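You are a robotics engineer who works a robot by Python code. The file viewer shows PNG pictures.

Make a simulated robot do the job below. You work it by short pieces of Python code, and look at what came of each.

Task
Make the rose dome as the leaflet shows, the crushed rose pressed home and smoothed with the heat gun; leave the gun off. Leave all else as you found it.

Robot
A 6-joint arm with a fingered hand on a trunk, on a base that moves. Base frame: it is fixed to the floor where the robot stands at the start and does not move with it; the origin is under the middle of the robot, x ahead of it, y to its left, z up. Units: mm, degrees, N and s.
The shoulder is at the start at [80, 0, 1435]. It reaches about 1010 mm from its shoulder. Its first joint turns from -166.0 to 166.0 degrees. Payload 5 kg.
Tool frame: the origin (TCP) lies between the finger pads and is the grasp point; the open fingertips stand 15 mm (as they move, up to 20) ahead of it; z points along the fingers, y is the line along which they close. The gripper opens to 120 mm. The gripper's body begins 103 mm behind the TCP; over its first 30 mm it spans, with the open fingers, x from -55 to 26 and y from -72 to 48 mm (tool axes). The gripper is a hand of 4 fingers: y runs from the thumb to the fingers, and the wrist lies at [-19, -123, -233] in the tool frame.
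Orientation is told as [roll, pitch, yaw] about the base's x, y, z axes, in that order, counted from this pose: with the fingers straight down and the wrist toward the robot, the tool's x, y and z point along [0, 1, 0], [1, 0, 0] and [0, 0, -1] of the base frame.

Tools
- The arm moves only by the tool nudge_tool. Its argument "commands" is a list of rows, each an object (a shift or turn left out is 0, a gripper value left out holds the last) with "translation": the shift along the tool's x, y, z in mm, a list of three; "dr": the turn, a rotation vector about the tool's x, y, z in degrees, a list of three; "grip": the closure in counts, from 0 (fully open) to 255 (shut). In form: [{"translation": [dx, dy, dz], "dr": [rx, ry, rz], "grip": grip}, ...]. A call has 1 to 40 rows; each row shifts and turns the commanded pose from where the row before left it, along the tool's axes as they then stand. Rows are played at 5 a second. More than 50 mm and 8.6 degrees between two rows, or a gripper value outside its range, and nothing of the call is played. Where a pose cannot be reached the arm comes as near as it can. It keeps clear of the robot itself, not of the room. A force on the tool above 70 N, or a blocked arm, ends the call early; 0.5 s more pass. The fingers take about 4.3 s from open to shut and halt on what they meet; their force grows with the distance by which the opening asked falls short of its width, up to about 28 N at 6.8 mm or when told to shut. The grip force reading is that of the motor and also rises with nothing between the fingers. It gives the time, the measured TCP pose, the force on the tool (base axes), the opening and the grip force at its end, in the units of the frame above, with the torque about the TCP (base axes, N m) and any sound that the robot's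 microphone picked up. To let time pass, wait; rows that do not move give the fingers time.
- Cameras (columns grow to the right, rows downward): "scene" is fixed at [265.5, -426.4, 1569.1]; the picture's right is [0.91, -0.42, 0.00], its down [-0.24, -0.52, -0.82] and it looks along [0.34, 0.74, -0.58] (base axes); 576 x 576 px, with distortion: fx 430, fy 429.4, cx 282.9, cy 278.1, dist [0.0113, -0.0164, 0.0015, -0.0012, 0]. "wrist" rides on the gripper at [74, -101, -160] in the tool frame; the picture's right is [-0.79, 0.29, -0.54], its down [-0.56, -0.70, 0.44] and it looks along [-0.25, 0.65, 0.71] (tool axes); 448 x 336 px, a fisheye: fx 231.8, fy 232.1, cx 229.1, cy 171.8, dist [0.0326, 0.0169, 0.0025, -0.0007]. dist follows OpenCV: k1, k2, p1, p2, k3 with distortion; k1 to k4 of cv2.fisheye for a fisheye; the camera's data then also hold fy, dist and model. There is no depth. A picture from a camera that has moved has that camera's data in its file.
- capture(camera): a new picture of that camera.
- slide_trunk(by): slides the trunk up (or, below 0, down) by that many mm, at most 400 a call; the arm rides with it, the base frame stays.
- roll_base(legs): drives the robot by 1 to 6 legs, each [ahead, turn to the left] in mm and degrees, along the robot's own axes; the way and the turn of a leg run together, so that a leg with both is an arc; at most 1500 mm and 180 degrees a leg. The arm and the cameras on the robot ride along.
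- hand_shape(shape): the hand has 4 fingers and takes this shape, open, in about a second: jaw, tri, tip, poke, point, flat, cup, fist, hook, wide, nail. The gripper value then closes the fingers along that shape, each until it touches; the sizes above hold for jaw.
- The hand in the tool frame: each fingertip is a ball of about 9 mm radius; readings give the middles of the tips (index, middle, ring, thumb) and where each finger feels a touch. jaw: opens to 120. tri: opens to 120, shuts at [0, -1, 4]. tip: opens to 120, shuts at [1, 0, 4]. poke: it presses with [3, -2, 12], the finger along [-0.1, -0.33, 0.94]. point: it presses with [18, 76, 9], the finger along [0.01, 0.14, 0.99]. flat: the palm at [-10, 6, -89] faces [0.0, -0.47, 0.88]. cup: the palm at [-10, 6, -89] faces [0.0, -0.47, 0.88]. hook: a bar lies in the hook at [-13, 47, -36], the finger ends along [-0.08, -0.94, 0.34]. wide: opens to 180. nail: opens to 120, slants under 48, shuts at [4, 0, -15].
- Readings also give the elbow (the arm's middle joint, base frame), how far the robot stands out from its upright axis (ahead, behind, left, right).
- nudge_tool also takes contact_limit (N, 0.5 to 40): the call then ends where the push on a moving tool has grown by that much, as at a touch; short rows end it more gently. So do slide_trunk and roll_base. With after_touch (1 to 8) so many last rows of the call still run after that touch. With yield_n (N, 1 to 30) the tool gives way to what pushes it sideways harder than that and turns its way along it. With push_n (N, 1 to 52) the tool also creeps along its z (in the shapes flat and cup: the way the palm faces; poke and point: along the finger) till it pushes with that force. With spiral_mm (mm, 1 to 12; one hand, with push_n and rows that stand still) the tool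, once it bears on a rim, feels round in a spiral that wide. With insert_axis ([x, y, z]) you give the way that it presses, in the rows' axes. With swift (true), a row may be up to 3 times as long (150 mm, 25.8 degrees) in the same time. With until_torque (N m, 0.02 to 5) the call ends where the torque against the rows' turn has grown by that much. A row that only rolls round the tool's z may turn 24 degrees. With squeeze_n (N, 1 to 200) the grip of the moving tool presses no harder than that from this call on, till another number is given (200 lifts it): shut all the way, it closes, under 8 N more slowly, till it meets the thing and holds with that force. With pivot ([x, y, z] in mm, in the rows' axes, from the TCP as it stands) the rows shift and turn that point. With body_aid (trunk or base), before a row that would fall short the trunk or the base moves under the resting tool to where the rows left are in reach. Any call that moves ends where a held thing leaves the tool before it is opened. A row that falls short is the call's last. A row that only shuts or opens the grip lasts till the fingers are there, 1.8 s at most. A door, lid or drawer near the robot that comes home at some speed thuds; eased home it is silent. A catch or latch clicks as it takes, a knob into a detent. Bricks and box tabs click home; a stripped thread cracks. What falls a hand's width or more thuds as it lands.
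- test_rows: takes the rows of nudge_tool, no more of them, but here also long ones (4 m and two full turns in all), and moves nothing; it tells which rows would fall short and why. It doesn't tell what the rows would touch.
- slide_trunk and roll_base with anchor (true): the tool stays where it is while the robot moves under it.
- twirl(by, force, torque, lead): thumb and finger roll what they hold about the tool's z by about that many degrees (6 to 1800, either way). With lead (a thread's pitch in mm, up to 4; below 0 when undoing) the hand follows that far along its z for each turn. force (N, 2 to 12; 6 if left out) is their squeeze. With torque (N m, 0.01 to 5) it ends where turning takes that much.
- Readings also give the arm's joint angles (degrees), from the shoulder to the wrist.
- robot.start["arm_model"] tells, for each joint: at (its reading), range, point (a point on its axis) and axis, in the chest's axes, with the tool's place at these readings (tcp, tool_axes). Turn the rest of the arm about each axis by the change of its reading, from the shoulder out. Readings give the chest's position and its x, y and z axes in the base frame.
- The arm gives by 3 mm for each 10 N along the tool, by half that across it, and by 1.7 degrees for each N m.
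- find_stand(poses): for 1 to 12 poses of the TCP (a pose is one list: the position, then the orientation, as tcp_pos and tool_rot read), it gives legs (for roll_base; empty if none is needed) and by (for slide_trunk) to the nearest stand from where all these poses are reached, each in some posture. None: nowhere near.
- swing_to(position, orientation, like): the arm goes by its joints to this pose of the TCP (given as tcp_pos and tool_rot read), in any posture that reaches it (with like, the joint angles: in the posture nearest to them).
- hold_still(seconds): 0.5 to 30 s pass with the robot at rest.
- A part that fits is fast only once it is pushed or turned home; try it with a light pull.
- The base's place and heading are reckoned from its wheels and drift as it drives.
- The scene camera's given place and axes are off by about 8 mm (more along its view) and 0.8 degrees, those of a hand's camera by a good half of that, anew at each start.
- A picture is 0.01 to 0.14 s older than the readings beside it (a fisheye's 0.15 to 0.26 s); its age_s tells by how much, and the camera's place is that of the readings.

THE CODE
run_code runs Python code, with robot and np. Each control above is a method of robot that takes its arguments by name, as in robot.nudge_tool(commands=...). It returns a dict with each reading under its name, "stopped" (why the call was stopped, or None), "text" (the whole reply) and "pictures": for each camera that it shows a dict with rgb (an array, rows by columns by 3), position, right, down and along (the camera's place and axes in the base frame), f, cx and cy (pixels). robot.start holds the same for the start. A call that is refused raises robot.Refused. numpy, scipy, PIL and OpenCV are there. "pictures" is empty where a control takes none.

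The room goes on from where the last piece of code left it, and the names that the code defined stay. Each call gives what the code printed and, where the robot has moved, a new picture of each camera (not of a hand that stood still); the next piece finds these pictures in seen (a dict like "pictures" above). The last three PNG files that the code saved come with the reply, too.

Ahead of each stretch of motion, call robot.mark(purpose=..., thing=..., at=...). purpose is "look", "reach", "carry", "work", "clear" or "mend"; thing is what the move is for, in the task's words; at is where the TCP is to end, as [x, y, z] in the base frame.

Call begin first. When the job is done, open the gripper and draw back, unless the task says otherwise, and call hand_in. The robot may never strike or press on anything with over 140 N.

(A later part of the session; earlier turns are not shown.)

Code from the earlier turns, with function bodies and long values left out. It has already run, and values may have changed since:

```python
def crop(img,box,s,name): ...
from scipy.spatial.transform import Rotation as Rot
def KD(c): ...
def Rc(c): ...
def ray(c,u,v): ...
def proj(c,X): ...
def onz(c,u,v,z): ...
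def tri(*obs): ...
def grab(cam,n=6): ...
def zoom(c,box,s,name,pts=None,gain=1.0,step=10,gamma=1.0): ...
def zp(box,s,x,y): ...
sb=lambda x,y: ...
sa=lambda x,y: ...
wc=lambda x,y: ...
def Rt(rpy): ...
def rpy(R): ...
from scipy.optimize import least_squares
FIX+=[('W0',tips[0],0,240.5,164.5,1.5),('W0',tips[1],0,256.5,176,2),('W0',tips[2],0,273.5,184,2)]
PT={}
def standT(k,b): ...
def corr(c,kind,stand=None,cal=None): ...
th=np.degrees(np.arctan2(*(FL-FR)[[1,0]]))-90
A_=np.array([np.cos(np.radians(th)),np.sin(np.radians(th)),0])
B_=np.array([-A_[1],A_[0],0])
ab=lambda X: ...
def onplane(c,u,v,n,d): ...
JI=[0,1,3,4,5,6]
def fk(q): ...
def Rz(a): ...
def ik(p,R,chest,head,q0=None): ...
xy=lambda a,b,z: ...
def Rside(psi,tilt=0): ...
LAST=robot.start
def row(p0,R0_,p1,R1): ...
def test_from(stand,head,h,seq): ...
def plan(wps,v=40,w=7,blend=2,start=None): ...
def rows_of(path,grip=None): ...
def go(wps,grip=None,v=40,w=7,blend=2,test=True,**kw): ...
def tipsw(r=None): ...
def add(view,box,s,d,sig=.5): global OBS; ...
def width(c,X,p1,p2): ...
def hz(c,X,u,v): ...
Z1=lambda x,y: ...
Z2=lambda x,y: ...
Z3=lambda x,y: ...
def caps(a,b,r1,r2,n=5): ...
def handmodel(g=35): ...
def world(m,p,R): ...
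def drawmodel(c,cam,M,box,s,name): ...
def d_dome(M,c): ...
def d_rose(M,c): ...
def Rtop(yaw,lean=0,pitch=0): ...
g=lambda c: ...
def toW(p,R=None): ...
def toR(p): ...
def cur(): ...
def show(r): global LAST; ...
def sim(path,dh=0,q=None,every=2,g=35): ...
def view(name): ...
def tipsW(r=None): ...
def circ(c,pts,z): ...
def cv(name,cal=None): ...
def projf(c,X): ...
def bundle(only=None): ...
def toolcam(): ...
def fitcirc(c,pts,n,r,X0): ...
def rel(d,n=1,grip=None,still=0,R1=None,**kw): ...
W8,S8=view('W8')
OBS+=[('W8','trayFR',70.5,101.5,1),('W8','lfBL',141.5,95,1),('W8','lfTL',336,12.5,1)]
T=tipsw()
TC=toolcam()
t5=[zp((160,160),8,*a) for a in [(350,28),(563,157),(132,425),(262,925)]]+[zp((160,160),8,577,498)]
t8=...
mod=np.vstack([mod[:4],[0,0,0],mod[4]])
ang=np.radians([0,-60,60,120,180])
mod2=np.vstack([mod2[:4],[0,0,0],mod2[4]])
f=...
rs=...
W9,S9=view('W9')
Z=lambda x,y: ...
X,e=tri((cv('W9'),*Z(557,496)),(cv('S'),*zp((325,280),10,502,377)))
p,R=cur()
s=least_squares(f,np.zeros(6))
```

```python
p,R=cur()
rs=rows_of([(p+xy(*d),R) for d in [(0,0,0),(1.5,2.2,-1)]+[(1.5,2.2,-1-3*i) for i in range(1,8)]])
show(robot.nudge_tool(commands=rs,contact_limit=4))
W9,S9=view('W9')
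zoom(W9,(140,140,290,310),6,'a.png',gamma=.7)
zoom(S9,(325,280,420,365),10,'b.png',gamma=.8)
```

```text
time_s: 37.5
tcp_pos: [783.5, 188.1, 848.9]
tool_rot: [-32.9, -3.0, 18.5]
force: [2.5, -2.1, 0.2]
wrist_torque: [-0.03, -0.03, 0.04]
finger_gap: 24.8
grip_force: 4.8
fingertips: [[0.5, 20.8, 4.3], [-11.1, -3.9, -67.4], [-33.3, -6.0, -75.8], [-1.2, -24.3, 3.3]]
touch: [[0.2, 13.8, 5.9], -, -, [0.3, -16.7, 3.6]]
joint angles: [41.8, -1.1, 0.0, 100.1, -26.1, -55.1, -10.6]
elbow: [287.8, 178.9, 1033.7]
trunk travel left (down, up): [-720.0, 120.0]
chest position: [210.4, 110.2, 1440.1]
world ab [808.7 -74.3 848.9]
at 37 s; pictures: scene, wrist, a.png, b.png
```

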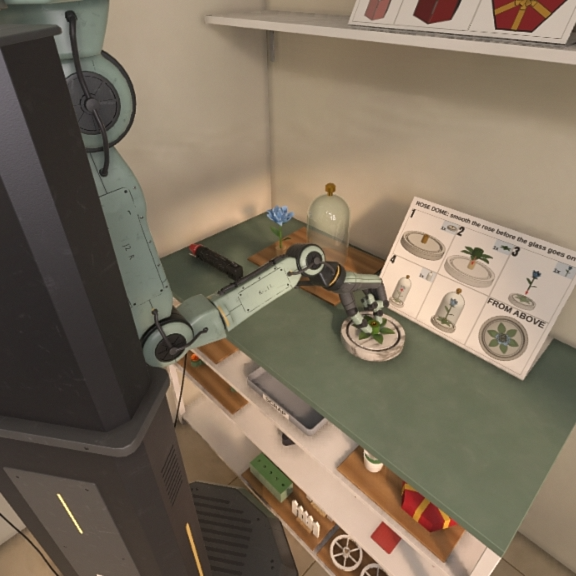

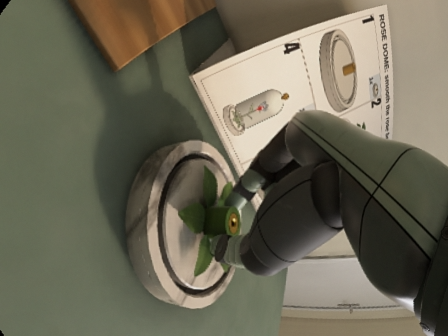

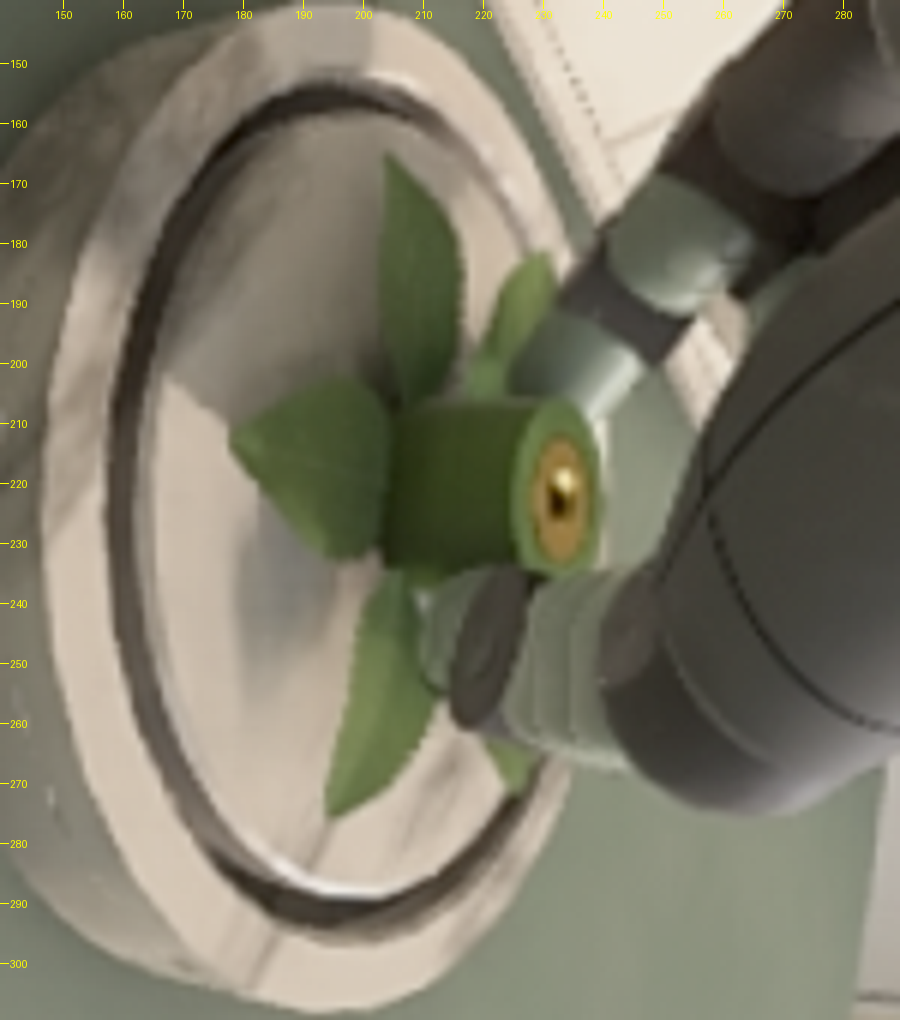

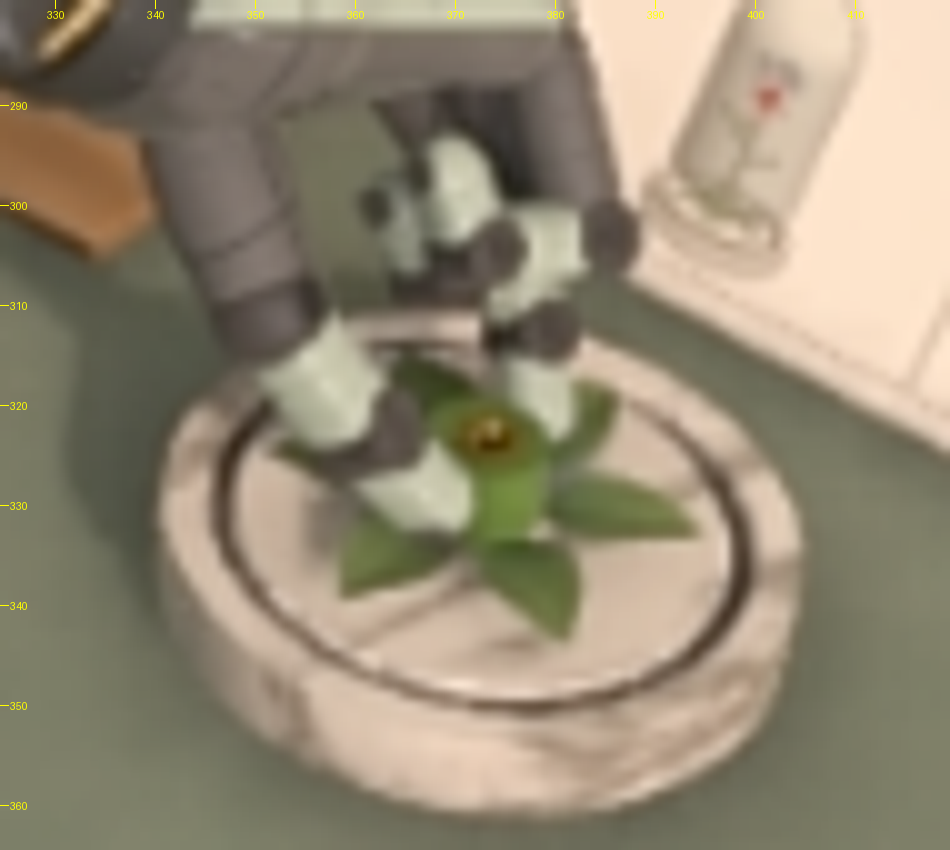

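```python
add('W9',(140,140),6,dict(sock=(560,499)),.3)
p,R=cur()
robot.mark(purpose='clear',thing='leaf ring',at=toR(p+xy(-10,30,90)))
rs=[dict(translation=[0,0,0],grip=160)]+rows_of([(p+xy(*d),R) for d in [(0,0,0),(0,0,8),(0,2,25),(-3,10,50),(-8,24,78),(-10,30,90)]])
show(robot.nudge_tool(commands=rs))
W10,S10=view('W10')
zoom(W10,(70,120,290,320),5,'a.png',proj(cv('W10'),[PT['sock']]),gamma=.8)
ROSE=PT['holder_top'].copy()
chest=toW(LAST['chest position']);HEAD=55.7
for dh in (0,-80):
  for tilt in (12,20):
    for nm,pp,psis in (('get',np.r_[ROSE[:2],908],(0,15,30)),('put',np.r_[PT['sock'][:2],925],(-30,-15,0,30,50))):
      for psi in psis:
        q,e,el,wr=ik(pp,Rside(th+psi,tilt),chest+[0,0,dh],HEAD,[0,10,0,70,-90 if psi<20 or nm=='get' else 80,-50,-140 if psi<20 or nm=='get' else -10]);print(dh,tilt,nm,psi,q[JI].round(),e,ab(el).round(),ab(wr).round())
```

```text
time_s: 40.1
tcp_pos: [764.4, 214.5, 938.9]
tool_rot: [-33.0, -3.0, 18.5]
force: [-0.1, 1.3, -0.7]
wrist_torque: [0.02, 0.02, 0.03]
finger_gap: 43.6
grip_force: 0.0
fingertips: [[0.0, 32.2, 5.4], [-11.4, -5.2, -55.9], [-32.9, -7.6, -66.4], [0.0, -33.1, 3.5]]
joint angles: [37.1, -0.7, 0.0, 115.2, -26.0, -70.9, -13.7]
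elbow: [290.1, 183.8, 1033.5]
trunk travel left (down, up): [-720.0, 120.0]
chest position: [210.5, 110.5, 1440.1]
world ab [798.9 -43.2 938.9]
0 12 get 0 [ -12.   31.   34.  -83.  -81. -164.] 0.0 [ 472.  257. 1112.] [672. 473. 937.]
0 12 get 15 [  -9.   18.   55.  -88.  -66. -172.] 5.0 [ 422.  191. 1065.] [648. 410. 930.]
0 12 get 30 [  -3.   10.   65.  -95.  -45. -172.] 10.7 [ 390.  144. 1046.] [641. 341. 921.]
0 12 put -30 [  24.    1.   77.  -87.  -78. -172.] 21.6 [ 353.   87. 1034.] [671. 150. 925.]
0 12 put -15 [  31.   -8.   85.  -93.  -56. -172.] 22.7 [ 291.   77. 1032.] [614. 103. 921.]
0 12 put 0 [  43.  -13.   92.  -99.  -29. -172.] 16.5 [ 250.   85. 1035.] [573.  44. 930.]
0 12 put 30 [ 69. -11.  94.  82. -26.  -3.] 0.0 [ 271.  102. 1033.] [547. -85. 954.]
0 12 put 50 [ 80.  -1.  85.  83. -56.  -9.] 0.0 [ 326.   58. 1032.] [ 566. -174.  954.]
0 20 get 0 [ -12.   31.   38.  -78.  -82. -172.] 9.4 [ 473.  258. 1113.] [681. 480. 958.]
0 20 get 15 [  -9.   21.   51.  -87.  -68. -172.] 29.2 [ 434.  205. 1073.] [655. 423. 928.]
0 20 get 30 [  -3.   11.   63.  -96.  -46. -172.] 36.3 [ 396.  149. 1048.] [644. 343. 915.]
0 20 put -30 [  24.    2.   75.  -85.  -79. -172.] 46.8 [ 359.   89. 1035.] [676. 153. 924.]
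0 20 put -15 [  31.   -7.   84.  -93.  -56. -172.] 48.9 [ 291.   77. 1031.] [612. 101. 916.]
0 20 put 0 [  45.  -14.   91. -102.  -27. -172.] 41.5 [ 249.   87. 1035.] [569.  36. 925.]
0 20 put 30 [ 68. -12. 100.  58. -28.  16.] 0.0 [ 268.  103. 1034.] [552. -81. 986.]
0 20 put 50 [ 79.  -2.  91.  71. -56.  -3.] 0.0 [ 322.   63. 1032.] [ 570. -169.  986.]
-80 12 get 0 [ -12.   29.   49.  -85.  -86. -172.] 20.9 [ 460.  247. 1022.] [679. 486. 911.]
-80 12 get 15 [  -9.   17.   63.  -91.  -68. -172.] 35.6 [418. 189. 983.] [652. 419. 888.]
-80 12 get 30 [  -2.    8.   74.  -97.  -45. -172.] 38.6 [381. 136. 962.] [643. 339. 879.]
-80 12 put -30 [  24.   -0.   85.  -91.  -78. -172.] 52.1 [343.  85. 953.] [672. 149. 885.]
-80 12 put -15 [  32.  -10.   94.  -95.  -54. -172.] 49.9 [276.  76. 952.] [610.  96. 882.]
-80 12 put 0 [  45.  -15.  101. -101.  -26. -172.] 41.2 [237.  89. 957.] [568.  35. 892.]
-80 12 put 30 [ 69. -13. 109.  59. -31.  23.] 0.0 [263. 107. 954.] [547. -85. 954.]
-80 12 put 50 [ 80.  -3. 100.  74. -59.   7.] 0.0 [320.  64. 952.] [ 566. -174.  954.]
-80 20 get 0 [ -12.   34.   41.  -81.  -89. -172.] 41.8 [ 480.  271. 1044.] [694. 507. 920.]
-80 20 get 15 [ -10.   20.   59.  -90.  -70. -172.] 60.5 [428. 201. 990.] [658. 432. 886.]
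-80 20 get 30 [  -2.    9.   73.  -98.  -45. -172.] 64.5 [384. 138. 963.] [646. 339. 873.]
-80 20 put -30 [  24.    0.   84.  -89.  -79. -172.] 77.4 [346.  86. 953.] [675. 152. 884.]
-80 20 put -15 [  33.  -10.   94.  -96.  -53. -172.] 76.0 [273.  77. 953.] [606.  92. 877.]
-80 20 put 0 [  47.  -16.  101. -104.  -21. -172.] 65.7 [234.  93. 958.] [562.  23. 889.]
-80 20 put 30 [ 68. -12. 114.  41. -37.  36.] 0.0 [266. 104. 954.] [552. -81. 986.]
-80 20 put 50 [ 79.  -2. 105.  64. -61.  12.] 0.0 [321.  64. 952.] [ 570. -169.  986.]
at 40 s; pictures: scene, wrist, a.png
```

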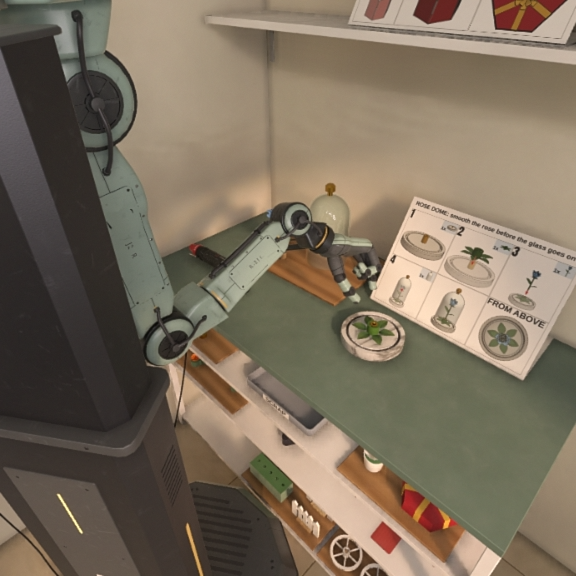

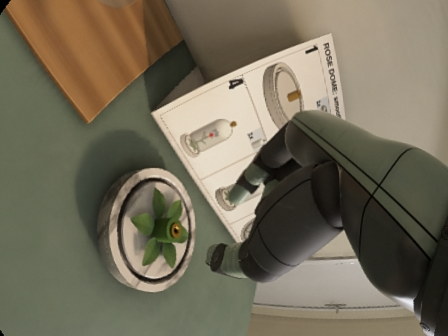

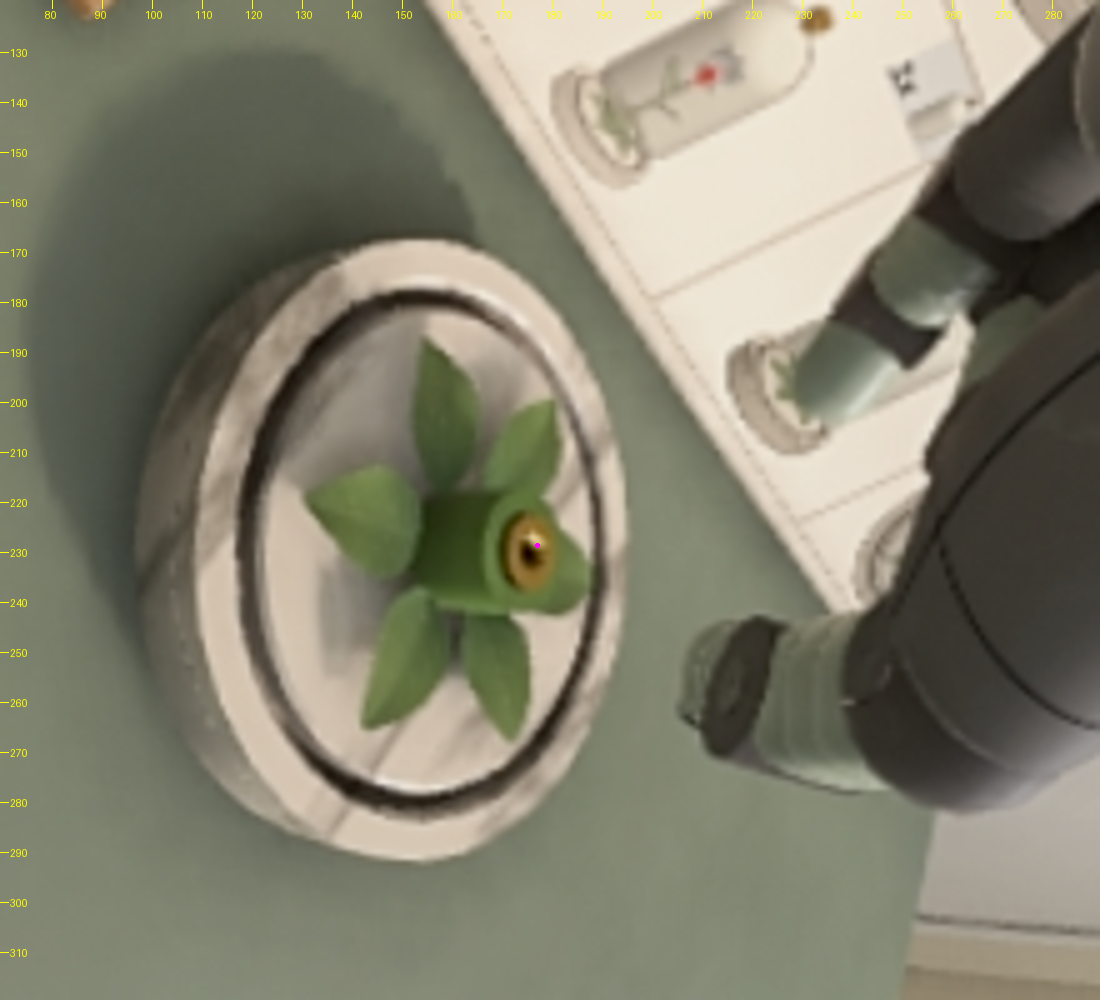

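```python
add('W10',(70,120),5,dict(sock=(530,551)),.3)
bundle(['sock','holder_top','knob']);ROSE=PT['holder_top'].copy()
GUN=[xy(733,362,827),xy(724,560,829)]
def d_gun(M):
    a,b=GUN;t=np.clip((M[:,:3]-a)@(b-a)/((b-a)@(b-a)),0,1);return np.linalg.norm(M[:,:3]-a-t[:,None]*(b-a),axis=1)-26-M[:,3]
def d_leaf(M):
    X=np.array([ab(m) for m in M[:,:3]]);a=np.array([934,804.]);b=np.array([1088,1063.]);t=np.clip((X[:,[0,2]]-a)@(b-a)/((b-a)@(b-a)),0,1)
    return np.hypot(np.linalg.norm(X[:,[0,2]]-a-t[:,None]*(b-a),axis=1),np.maximum(X[:,1]-24,0))-M[:,3]
def fkw(q):
    ch=toW(LAST['chest position']);H=Rz(HEAD);a,b,pts=fk(q);return H@a+ch,H@b,pts@H.T+ch
def simq(qs,g=69):
    for q in qs:
        p,R,pts=fkw(q);M=np.vstack([world(handmodel(g),p,R),caps(pts[2],pts[4],65,45,10)])
        print(q[JI].round(),ab(p).round(),'rose %.0f dome %.0f gun %.0f leaflet %.0f lowest %.0f'%(d_rose(M,ROSE).min(),d_dome(M,PT['knob']).min(),d_gun(M).min(),d_leaf(M).min(),(M[:,2]-M[:,3]).min()))
Rget=Rside(th+10,12)
pre=np.r_[ROSE[:2],910]-Rget[:,2]*110
for pp in (np.r_[ROSE[:2],908],pre):
    q1,e,el,wr=ik(pp,Rget,chest,HEAD,[0,10,0,70,90,60,0]);print(q1,e,ab(el),ab(wr));simq([q1],20)
q0=np.array(LAST['joint angles'])
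simq(np.linspace(q0,q1,13))
```

```text
cal [-2.17, 3.08, 5.89, -0.79, -0.65, 0.22] [-1.71, -1.32, 1.0, 0.09, -0.11, 0.07] {0: [0.0, 0.0, 0.0], 1: [4.29, 2.36, 2.0]} cost 26.6
holder_top [903.8 349.8 840.3] +- [1.4 1.2 1.3] [('W1', 0.1), ('S', 0.3), ('W0', 0.1), ('W2', 0.3), ('W3', 0.5)]
knob [ 998.8  241.3 1047.5] +- [1.4 1.8 1.1] [('W0', 0.3), ('S', 0.3), ('W3', 0.2)]
sock [808.7 -75.4 849.8] +- [1.7 1.3 1.1] [('W1', 0.1), ('S', 0.2), ('W2', 0.2), ('W8', 0.3), ('W9', 0.0), ('W10', 0.2)]
[-9.9 21.   0.  52.  94.5 71.   7.6] 0.0 [ 433.5  207.5 1074. ] [654.1 430.5 937.4]
[-10.  21.  52.  94.  71.   8.] [904. 349. 908.] rose 6 dome 50 gun 32 leaflet 274 lowest 862
[-18.6   5.7   0.   77.8  98.7  80.7  -2.2] 0.0 [ 352.1  142.2 1039. ] [548.1 411.9 962.3]
[-19.   6.  78.  99.  81.  -2.] [798. 331. 933.] rose 54 dome 131 gun 72 leaflet 311 lowest 887
[ 37.  -1. 115. -26. -71. -14.] [799. -43. 939.] rose 260 dome 203 gun 277 leaflet 114 lowest 923
[ 32.  -0. 112. -16. -58. -13.] [856.  50. 939.] rose 198 dome 98 gun 235 leaflet 81 lowest 911
[ 28.   0. 109.  -5. -46. -12.] [890. 146. 954.] rose 120 dome 12 gun 203 leaflet 121 lowest 912
[ 23.   1. 106.   5. -33. -11.] [904. 236. 980.] rose 64 dome -4 gun 183 leaflet 204 lowest 927
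[ 19.   1. 103.  16. -20. -10.] [ 904.  309. 1015.] rose 15 dome 32 gun 162 leaflet 274 lowest 952
[ 14.   2. 100.  26.  -8.  -9.] [ 897.  360. 1051.] rose 12 dome 84 gun 173 leaflet 316 lowest 970
[ 9.  3. 97. 36.  5. -8.] [ 887.  390. 1082.] rose 52 dome 114 gun 184 leaflet 336 lowest 970
[ 5.  3. 93. 47. 18. -7.] [ 880.  400. 1100.] rose 84 dome 119 gun 166 leaflet 339 lowest 971
[-0.  4. 90. 57. 30. -6.] [ 874.  397. 1100.] rose 98 dome 109 gun 151 leaflet 328 lowest 971
[-5.  4. 87. 67. 43. -5.] [ 868.  384. 1080.] rose 84 dome 92 gun 139 leaflet 312 lowest 961
[-9.  5. 84. 78. 55. -4.] [ 857.  367. 1043.] rose 38 dome 64 gun 122 leaflet 296 lowest 946
[-14.   5.  81.  88.  68.  -3.] [835. 349. 991.] rose 29 dome 72 gun 96 leaflet 285 lowest 932
[-19.   6.  78.  99.  81.  -2.] [798. 331. 933.] rose 73 dome 112 gun 74 leaflet 276 lowest 887
at 40 s; pictures: none, as the robot has not moved
```

```python
def wristpath(p1,R1,q1,bulge,n=22,e4=1.0):
    q0=np.array(LAST['joint angles']);p0,R0_=cur();out=[];qs=[];q=q0.copy()
    for s in np.linspace(0,1,n+1):
        t=s-.5*np.sin(2*np.pi*s)/(2*np.pi)
        q=q0+(q1-q0)*t;t4=1-(1-t)**e4;q[4]=q0[4]+(q1[4]-q0[4])*t4
        pt=p0+(p1-p0)*t+np.array(bulge)*4*t*(1-t)
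        def f(x): q[[0,1,3]]=x;return fkw(q)[0]-pt
        q[[0,1,3]]=least_squares(f,q[[0,1,3]]).x;qs.append(q.copy());out.append((pt,fkw(q)[1]))
    out[0]=(p0,R0_);out[-1]=(p1,R1);return out,qs
pa,qs=wristpath(pre,Rget,q1,xy(-15,0,50),n=22,e4=1.5)
simq(qs[::2],35)
rs=rows_of(pa);print(max(np.linalg.norm(r['dr']) for r in rs),max(np.linalg.norm(r['translation']) for r in rs))
print(robot.test_rows(commands=rs)['text'])
```

```text
[ 37.  -1. 115. -26. -71. -14.] [799. -43. 939.] rose 260 dome 205 gun 277 leaflet 142 lowest 924
[ 40.  -5. 120. -17. -64. -13.] [796. -25. 948.] rose 276 dome 205 gun 286 leaflet 152 lowest 929
[ 43. -10. 123.  -6. -54. -12.] [793.  -2. 958.] rose 280 dome 202 gun 294 leaflet 164 lowest 933
[ 46. -15. 124.   8. -41. -11.] [790.  29. 969.] rose 270 dome 198 gun 299 leaflet 179 lowest 939
[ 46. -20. 121.  26. -25. -10.] [786.  70. 979.] rose 241 dome 180 gun 277 leaflet 189 lowest 945
[ 37. -22. 114.  45.  -5.  -9.] [784. 119. 985.] rose 203 dome 162 gun 229 leaflet 196 lowest 952
[ 23. -21. 107.  63.  15.  -7.] [784. 169. 985.] rose 155 dome 143 gun 185 leaflet 210 lowest 937
[  7. -18. 101.  78.  35.  -6.] [786. 217. 977.] rose 116 dome 127 gun 148 leaflet 230 lowest 920
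[ -5. -12.  96.  88.  51.  -4.] [789. 258. 965.] rose 88 dome 118 gun 121 leaflet 249 lowest 917
[-12.  -6.  91.  94.  64.  -3.] [792. 290. 953.] rose 71 dome 117 gun 100 leaflet 270 lowest 908
[-16.   0.  85.  97.  73.  -3.] [795. 313. 942.] rose 64 dome 120 gun 87 leaflet 288 lowest 896
[-19.   6.  78.  99.  81.  -2.] [798. 331. 933.] rose 58 dome 124 gun 74 leaflet 304 lowest 887
11.330876725619607 25.445614703985978
would fall short: row 8, 9, 10, 11, 12, 13, 14, 15, 16, 17, 18, 19, 20, 21, 22 (row 8: the arm would meet the robot's body; short by 12.0 mm and 6.0 degrees; another posture of the arm reaches the last pose; with body_aid the robot looks for a place from which the rows are in reach)
fingertips at the last pose, as now bent (base frame): [[666.0, 544.0, 932.0], [594.0, 547.0, 934.0], [580.0, 543.0, 914.0], [633.0, 600.0, 932.0]]
at 40 s; pictures: scene, wrist
```

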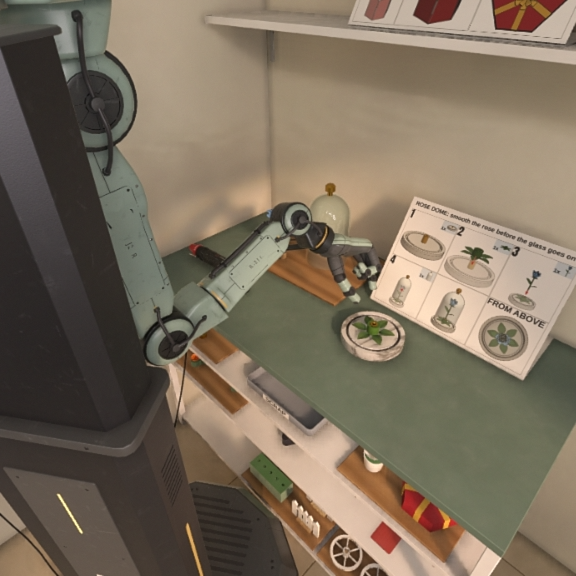

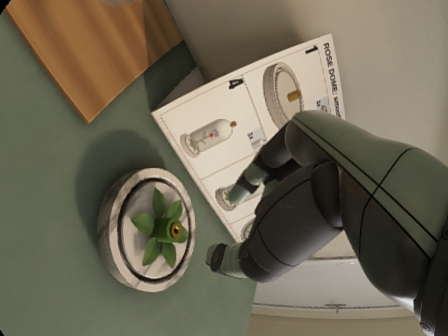

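```python
def clear_all(M): return np.min([d_rose(M,ROSE),d_dome(M,PT['knob']),d_gun(M),d_leaf(M),np.hypot(np.maximum(553-M[:,:3]@A_,0),np.maximum(M[:,2]-825,0))-M[:,3],630-M[:,:3]@B_-M[:,3],np.hypot(np.maximum(890-M[:,:3]@A_,0),np.maximum(1425-M[:,2],0))-M[:,3]],0)
def optpath(p1,R1,q1,g=35,marg=50,q2min=-11,wmax=7.5,vmax=40):
    q0=np.array(LAST['joint angles']);p0,R0_=cur();hm=handmodel(g)
    def Q(x,t):
        q=q0+np.outer(t,q1-q0);q[:,JI]+=np.sin(np.pi*np.outer(t,[1,2,3]))@x.reshape(3,6);return q
    tt=np.linspace(0,1,15)
    def f(x):
        q=Q(x,tt);r=[np.diff(q,axis=0).ravel()*1.2];ps=[]
        for k in q:
            p,R,pts=fkw(k);ps.append(p);M=np.vstack([world(hm,p,R),caps(pts[2],pts[4],65,45,6)]);r.append([3*max(0,marg-clear_all(M).min()),20*max(0,q2min-k[1]),10*max(0,abs(k[5])-112),10*max(0,k[3]-144)])
        r.append(np.diff(ps,axis=0).ravel()*.6);return np.concatenate(r)
    x=least_squares(f,np.zeros(18),max_nfev=30).x
    t=np.linspace(0,1,200);F=[fkw(k)[:2] for k in Q(x,t)]
    d=np.r_[0,np.cumsum([max(np.linalg.norm(F[i+1][0]-F[i][0])/vmax,np.degrees(Rot.from_matrix(F[i][1].T@F[i+1][1]).magnitude())/wmax) for i in range(199)])]
    n=int(np.ceil(d[-1]));wt=np.r_[.45,np.ones(n-1),.6,.25];ts=np.interp(np.r_[0,np.cumsum(wt)]/wt.sum()*d[-1],d,t)
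    qs=Q(x,ts);e0=p0-F[0][0];out=[(fkw(k)[0]+e0*(1-s),fkw(k)[1]) for k,s in zip(qs,ts)];out[0]=(p0,R0_);out[-1]=(p1,R1)
    return out,qs
pa,qs=optpath(pre,Rget,q1)
simq(qs[::2],35);rs=rows_of(pa);print(len(rs),robot.test_rows(commands=rs)['text'])
```

```text
[ 37.  -1. 115. -26. -71. -14.] [799. -43. 939.] rose 260 dome 205 gun 277 leaflet 142 lowest 924
[ 38.  -4. 116. -18. -61. -14.] [813. -13. 932.] rose 259 dome 182 gun 265 leaflet 130 lowest 913
[ 39.  -8. 115.  -7. -47. -13.] [828.  30. 930.] rose 233 dome 150 gun 250 leaflet 122 lowest 904
[ 39. -10. 112.   4. -33. -12.] [841.  70. 928.] rose 207 dome 127 gun 232 leaflet 117 lowest 898
[ 37. -11. 106.  16. -19. -11.] [852. 105. 927.] rose 186 dome 101 gun 212 leaflet 115 lowest 893
[ 34. -11. 100.  28.  -5. -10.] [857. 138. 927.] rose 159 dome 81 gun 191 leaflet 123 lowest 891
[ 27. -11.  94.  41.   9.  -9.] [854. 171. 928.] rose 134 dome 69 gun 171 leaflet 143 lowest 892
[ 17. -10.  89.  54.  24.  -8.] [844. 206. 929.] rose 104 dome 68 gun 145 leaflet 171 lowest 885
[ 5. -8. 86. 68. 41. -7.] [831. 241. 931.] rose 78 dome 76 gun 111 leaflet 202 lowest 874
[-6. -4. 83. 82. 57. -5.] [821. 276. 934.] rose 59 dome 88 gun 86 leaflet 235 lowest 881
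[-15.   3.  79.  94.  74.  -3.] [808. 313. 934.] rose 54 dome 108 gun 76 leaflet 279 lowest 891
[-19.   6.  78.  99.  81.  -2.] [798. 331. 933.] rose 58 dome 124 gun 74 leaflet 303 lowest 887
22 every row is in reach
fingertips at the last pose, as now bent (base frame): [[666.0, 544.0, 932.0], [594.0, 547.0, 934.0], [579.0, 543.0, 914.0], [633.0, 600.0, 932.0]]
at 40 s; pictures: scene, wrist
```

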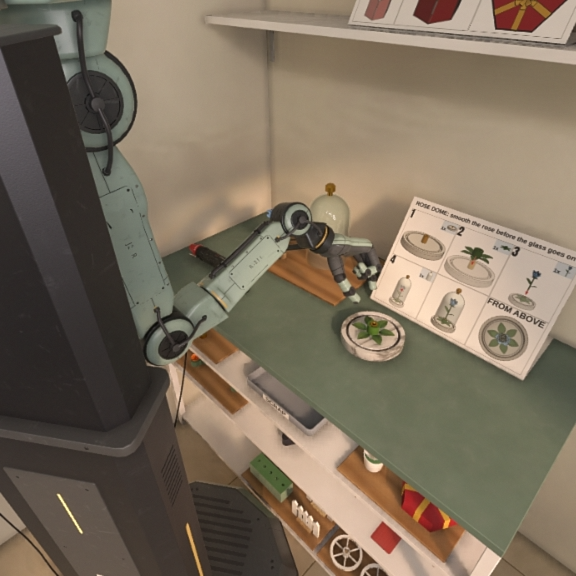

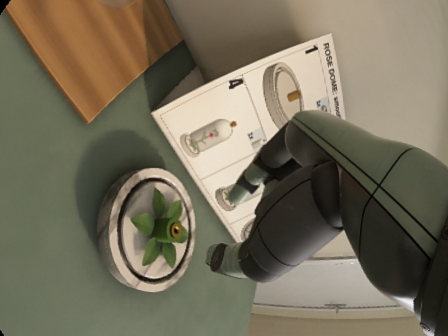

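```python
robot.mark(purpose='reach',thing='rose',at=toR(np.r_[ROSE[:2],908]))
show(robot.hand_shape(shape='tri'))
show(robot.nudge_tool(commands=rows_of(pa,195),squeeze_n=200))
W11,S11=view('W11');TC=toolcam()
zoom(W11,(140,110,330,270),6,'a.png',proj(cv('W11'),[np.r_[ROSE[:2],z] for z in range(840,990,20)]),gamma=.7)
zoom(S11,(200,180,320,290),9,'b.png',proj(cv('S'),tipsW()),gamma=.7)
```

```text
time_s: 41.0
tcp_pos: [764.4, 214.2, 938.8]
tool_rot: [-32.9, -3.0, 18.3]
force: [-0.1, -0.6, 0.1]
wrist_torque: [0.02, 0.03, -0.02]
finger_gap: 111.2
grip_force: 0.1
fingertips: [[10.8, 65.1, 5.5], [-11.7, 62.8, 5.2], [-32.9, -7.6, -66.4], [-0.3, -69.1, 3.4]]
joint angles: [37.1, -0.6, 0.0, 115.1, -26.0, -70.9, -13.7]
elbow: [290.1, 183.8, 1033.5]
trunk travel left (down, up): [-720.0, 120.0]
chest position: [210.3, 110.5, 1440.1]
world ab [799.1 -43.5 938.8]
time_s: 46.1
tcp_pos: [646.0, 570.3, 932.0]
tool_rot: [78.0, 0.2, -61.8]
force: [0.2, -0.2, -0.2]
wrist_torque: [0.03, 0.04, 0.0]
finger_gap: 29.0
grip_force: 0.0
fingertips: [[11.3, 23.7, 5.4], [-10.8, 22.3, 5.3], [-32.9, -7.6, -66.4], [-0.4, -23.7, 2.8]]
joint angles: [-18.5, 6.0, 0.0, 77.4, 98.7, 80.7, -1.9]
elbow: [286.0, 249.9, 1041.0]
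trunk travel left (down, up): [-720.0, 120.0]
chest position: [209.7, 111.0, 1441.0]
world ab [798.2 331.7 932. ]
at 46 s; pictures: scene, wrist, a.png, b.png
```

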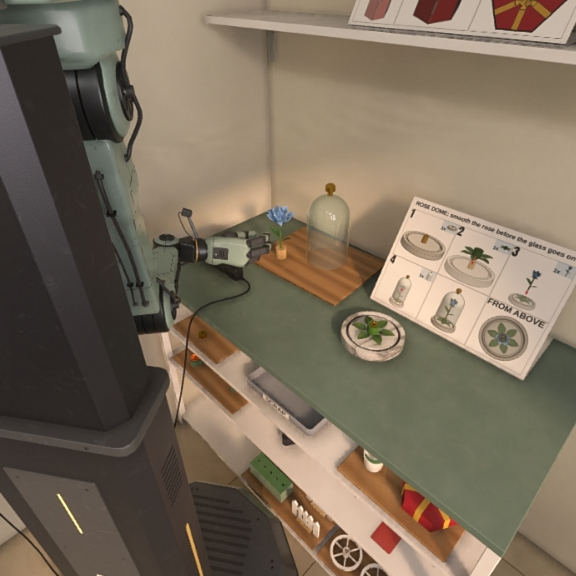

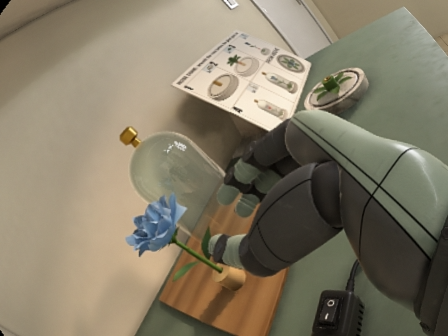

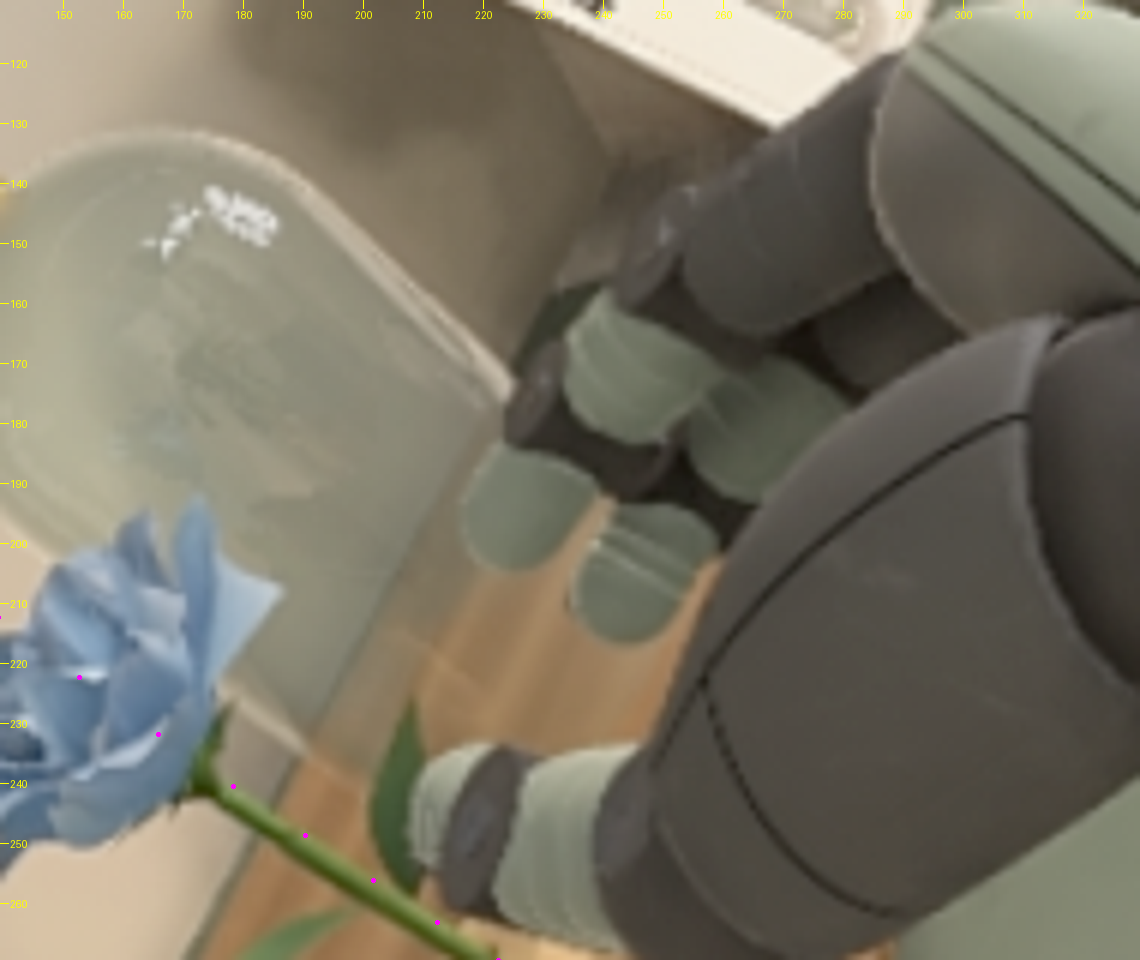

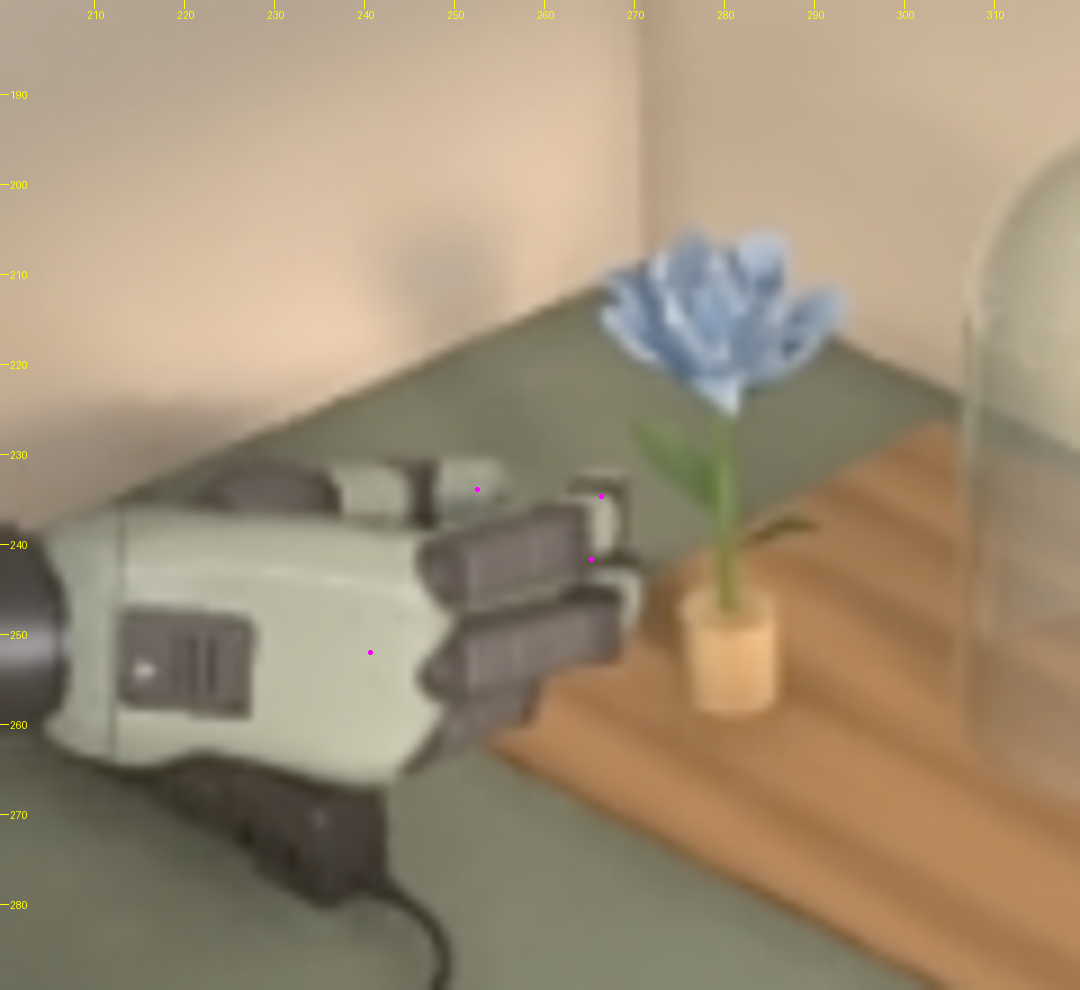

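```python
zoom(W11,(115,185,255,300),8,'a.png',gamma=.7)
zoom(W11,(300,270,375,336),14,'b.png',proj(cv('W11'),[PT['swI'],PT['swO']]),gamma=.6)
zoom(W11,(105,20,380,160),4,'c.png',proj(cv('W11'),[PT['knob'],PT['sock'],PT['lfTL']]),gamma=.9)
```

```text
at 46 s; pictures: a.png, b.png, c.png
```

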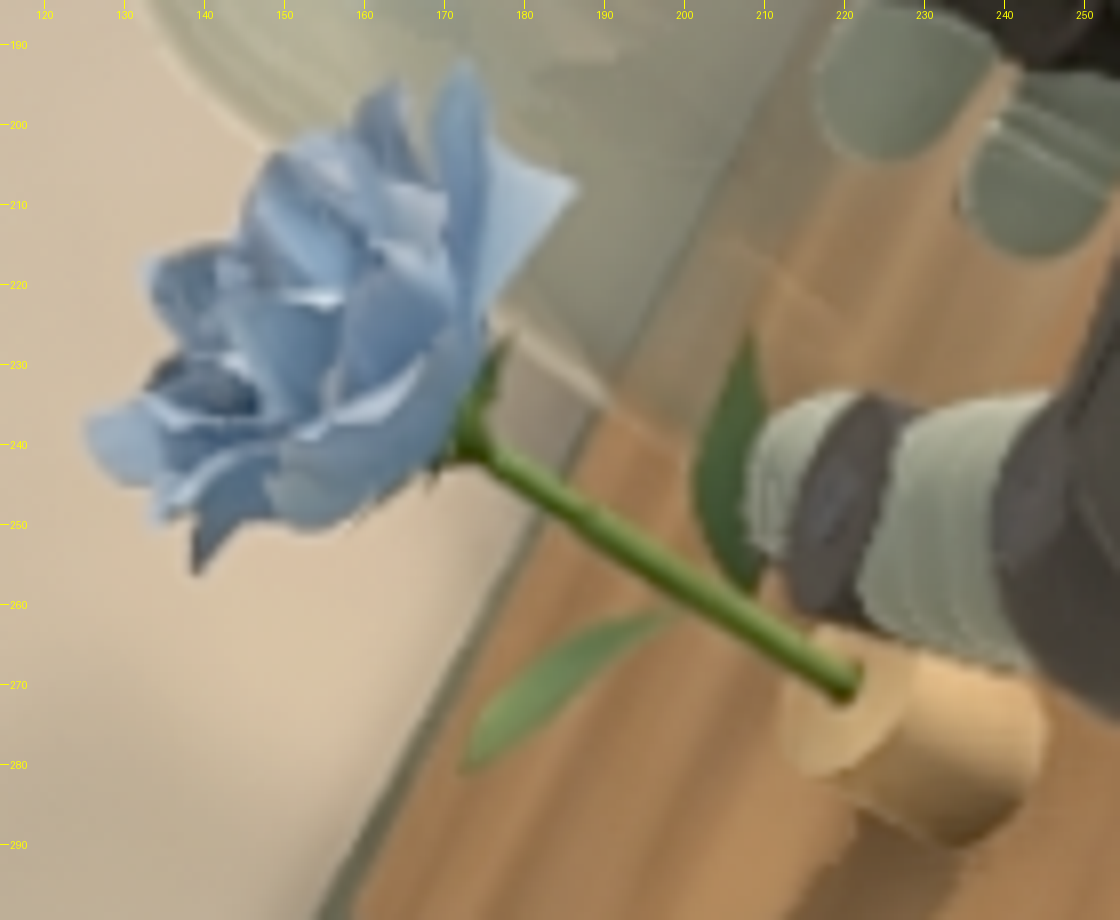

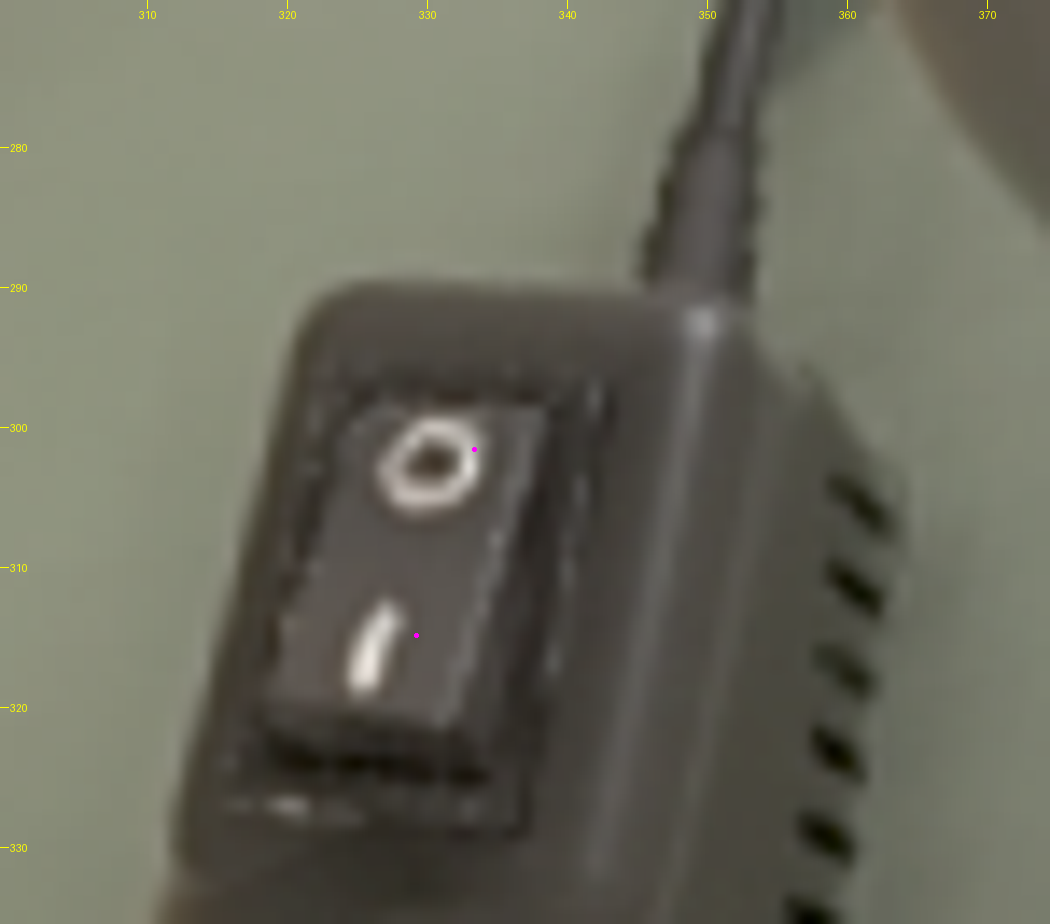

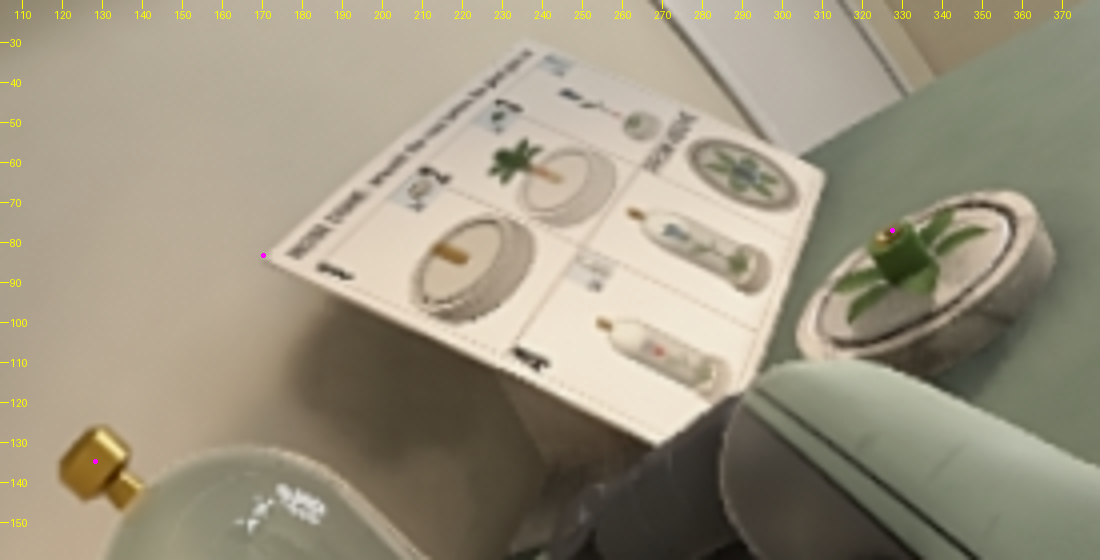

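```python
add('W11',(115,185),8,dict(holder_top=(848,686),leafA=(752,328),leafB=(463,773)),.4)
add('W11',(300,270),14,dict(swO=(429,463),swI=(374,648)),.3)
add('W11',(105,20),4,dict(knob=(95,463),sock=(886,236),lfTL=(263,258)),.5)
add('W1',(155,115),10,dict(leafA=(965,725),leafB=(622,398)),.6)
T=tipsw();FIX.append(('W11',T[0],1,*zp((115,185),8,888,90),.5));FIX.append(('W11',T[1],1,*zp((115,185),8,1034,190),.5))
bundle(['holder_top','leafA','leafB','swI','swO','knob','sock']);ROSE=PT['holder_top'].copy();W=cv('W11');S=cv('S');TC=toolcam()
Z=lambda x,y:zp((115,185),8,x,y)
print('neck',ab(hz(W,ROSE,*Z(485,452))),ab(hz(W,ROSE,*Z(462,435))))
print('stem pts',ab(tri((W,*Z(560,500)),(S,*zp((255,195),14,355,470)))[0]))
for p_ in [(680,615),(620,618),(560,645),(470,735),(745,590),(700,500),(720,400),(508,340),(430,490),(577,185)]:print(p_,ab(onplane(W,*Z(*p_),A_,ROSE@A_)))
print('droop',*[ab(x) if i==0 else x for i,x in enumerate(tri((W,*Z(577,185)),(S,*zp((255,195),14,368,435))))])
print('stem dia',width(W,ROSE+[0,0,50],Z(625,519),Z(604,553)))
```

```text
cal [-1.21, 3.45, 5.62, -0.76, -0.68, 0.16] [0.13, -1.32, -0.02, 0.14, -0.19, 0.08] {0: [0.0, 0.0, 0.0], 1: [4.27, 1.85, 2.0]} cost 38.5
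holder_top [903.6 349.6 841.5] +- [1.3 0.9 1. ] [('W1', 0.1), ('S', 0.2), ('W0', 0.2), ('W2', 0.3), ('W3', 0.4), ('W11', 0.2)]
knob [ 998.6  239.7 1048.3] +- [1.4 1.3 0.8] [('W0', 0.3), ('S', 0.5), ('W3', 0.1), ('W11', 0.3)]
leafA [905.4 306.4 890.5] +- [5.8 1.  3.4] [('W11', 0.1), ('W1', 0.2)]
leafB [908.6 394.2 897.2] +- [4.8 1.7 3. ] [('W11', 0.1), ('W1', 0.2)]
sock [808.9 -76.3 850.8] +- [1.6 1.2 0.9] [('W1', 0.2), ('S', 0.2), ('W2', 0.2), ('W8', 0.2), ('W9', 0.1), ('W10', 0.2), ('W11', 0.7)]
swI [731.8 377.2 852.5] +- [1.4 0.8 2.4] [('W1', 0.1), ('S', 0.1), ('W2', 0.2), ('W11', 0.1)]
swO [733.2 365.  849.1] +- [1.4 0.8 2.3] [('W1', 0.2), ('S', 0.4), ('W2', 0.2), ('W11', 0.1)]
neck [903.8 350.3 922.8] [903.7 350.2 927.5]
stem pts [902.5 350.5 909.3]
(680, 615) [903.6 354.9 878.5]
(620, 618) [903.6 360.6 888.2]
(560, 645) [903.6 369.5 895.5]
(470, 735) [903.6 388.9 901.9]
(745, 590) [903.6 345.3 869.4]
(700, 500) [903.6 336.8 885.1]
(720, 400) [903.6 320.7 890.5]
(508, 340) [903.6 333.7 928.8]
(430, 490) [903.6 360.1 927.6]
(577, 185) [903.6 306.2 932.1]
droop [874.8 317.  943.5] [0.3, 0.3]
stem dia 6.5
at 46 s; pictures: none, as the robot has not moved
```

```python
Rget=Rside(th+10,7)
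pg=np.r_[ROSE[:2],907.5]+xy(0,.4,0)-Rget@[0,-.7,3]
q1,e,el,wr=ik(pg,Rget,chest,HEAD,[0,10,0,70,90,60,0]);simq([q1],19)
robot.mark(purpose='reach',thing='rose',at=toR(pg))
go([(pg-Rz(th+10)@[45,0,-1],Rget),(pg,Rget)],grip=213,v=14,w=2,blend=1,contact_limit=2.5)
W12,S12=view('W12')
zoom(W12,(150,140,300,280),7,'a.png',proj(cv('W12'),[np.r_[ROSE[:2],z] for z in range(840,990,20)]),gamma=.7)
zoom(S12,(200,180,320,290),9,'b.png',proj(cv('S'),tipsW()),gamma=.7)
```

```text
[-10.  22.  46.  89.  72.  17.] [900. 349. 909.] rose 6 dome 55 gun 18 leaflet 274 lowest 862
time_s: 50.9
tcp_pos: [737.8, 616.8, 910.2]
tool_rot: [83.2, -0.2, -62.0]
force: [-0.2, 0.2, -1.1]
wrist_torque: [0.01, 0.0, -0.02]
finger_gap: 17.4
grip_force: 0.1
fingertips: [[11.5, 18.5, 4.7], [-11.1, 19.0, 5.8], [-33.1, -9.1, -64.5], [0.3, -19.8, 3.6]]
joint angles: [-10.1, 22.2, 0.0, 46.1, 88.7, 72.2, 16.6]
elbow: [338.1, 343.9, 1075.6]
trunk travel left (down, up): [-720.0, 120.0]
chest position: [209.7, 110.6, 1441.0]
world ab [899.8 346.6 910.2]
at 51 s; pictures: scene, wrist, a.png, b.png
```

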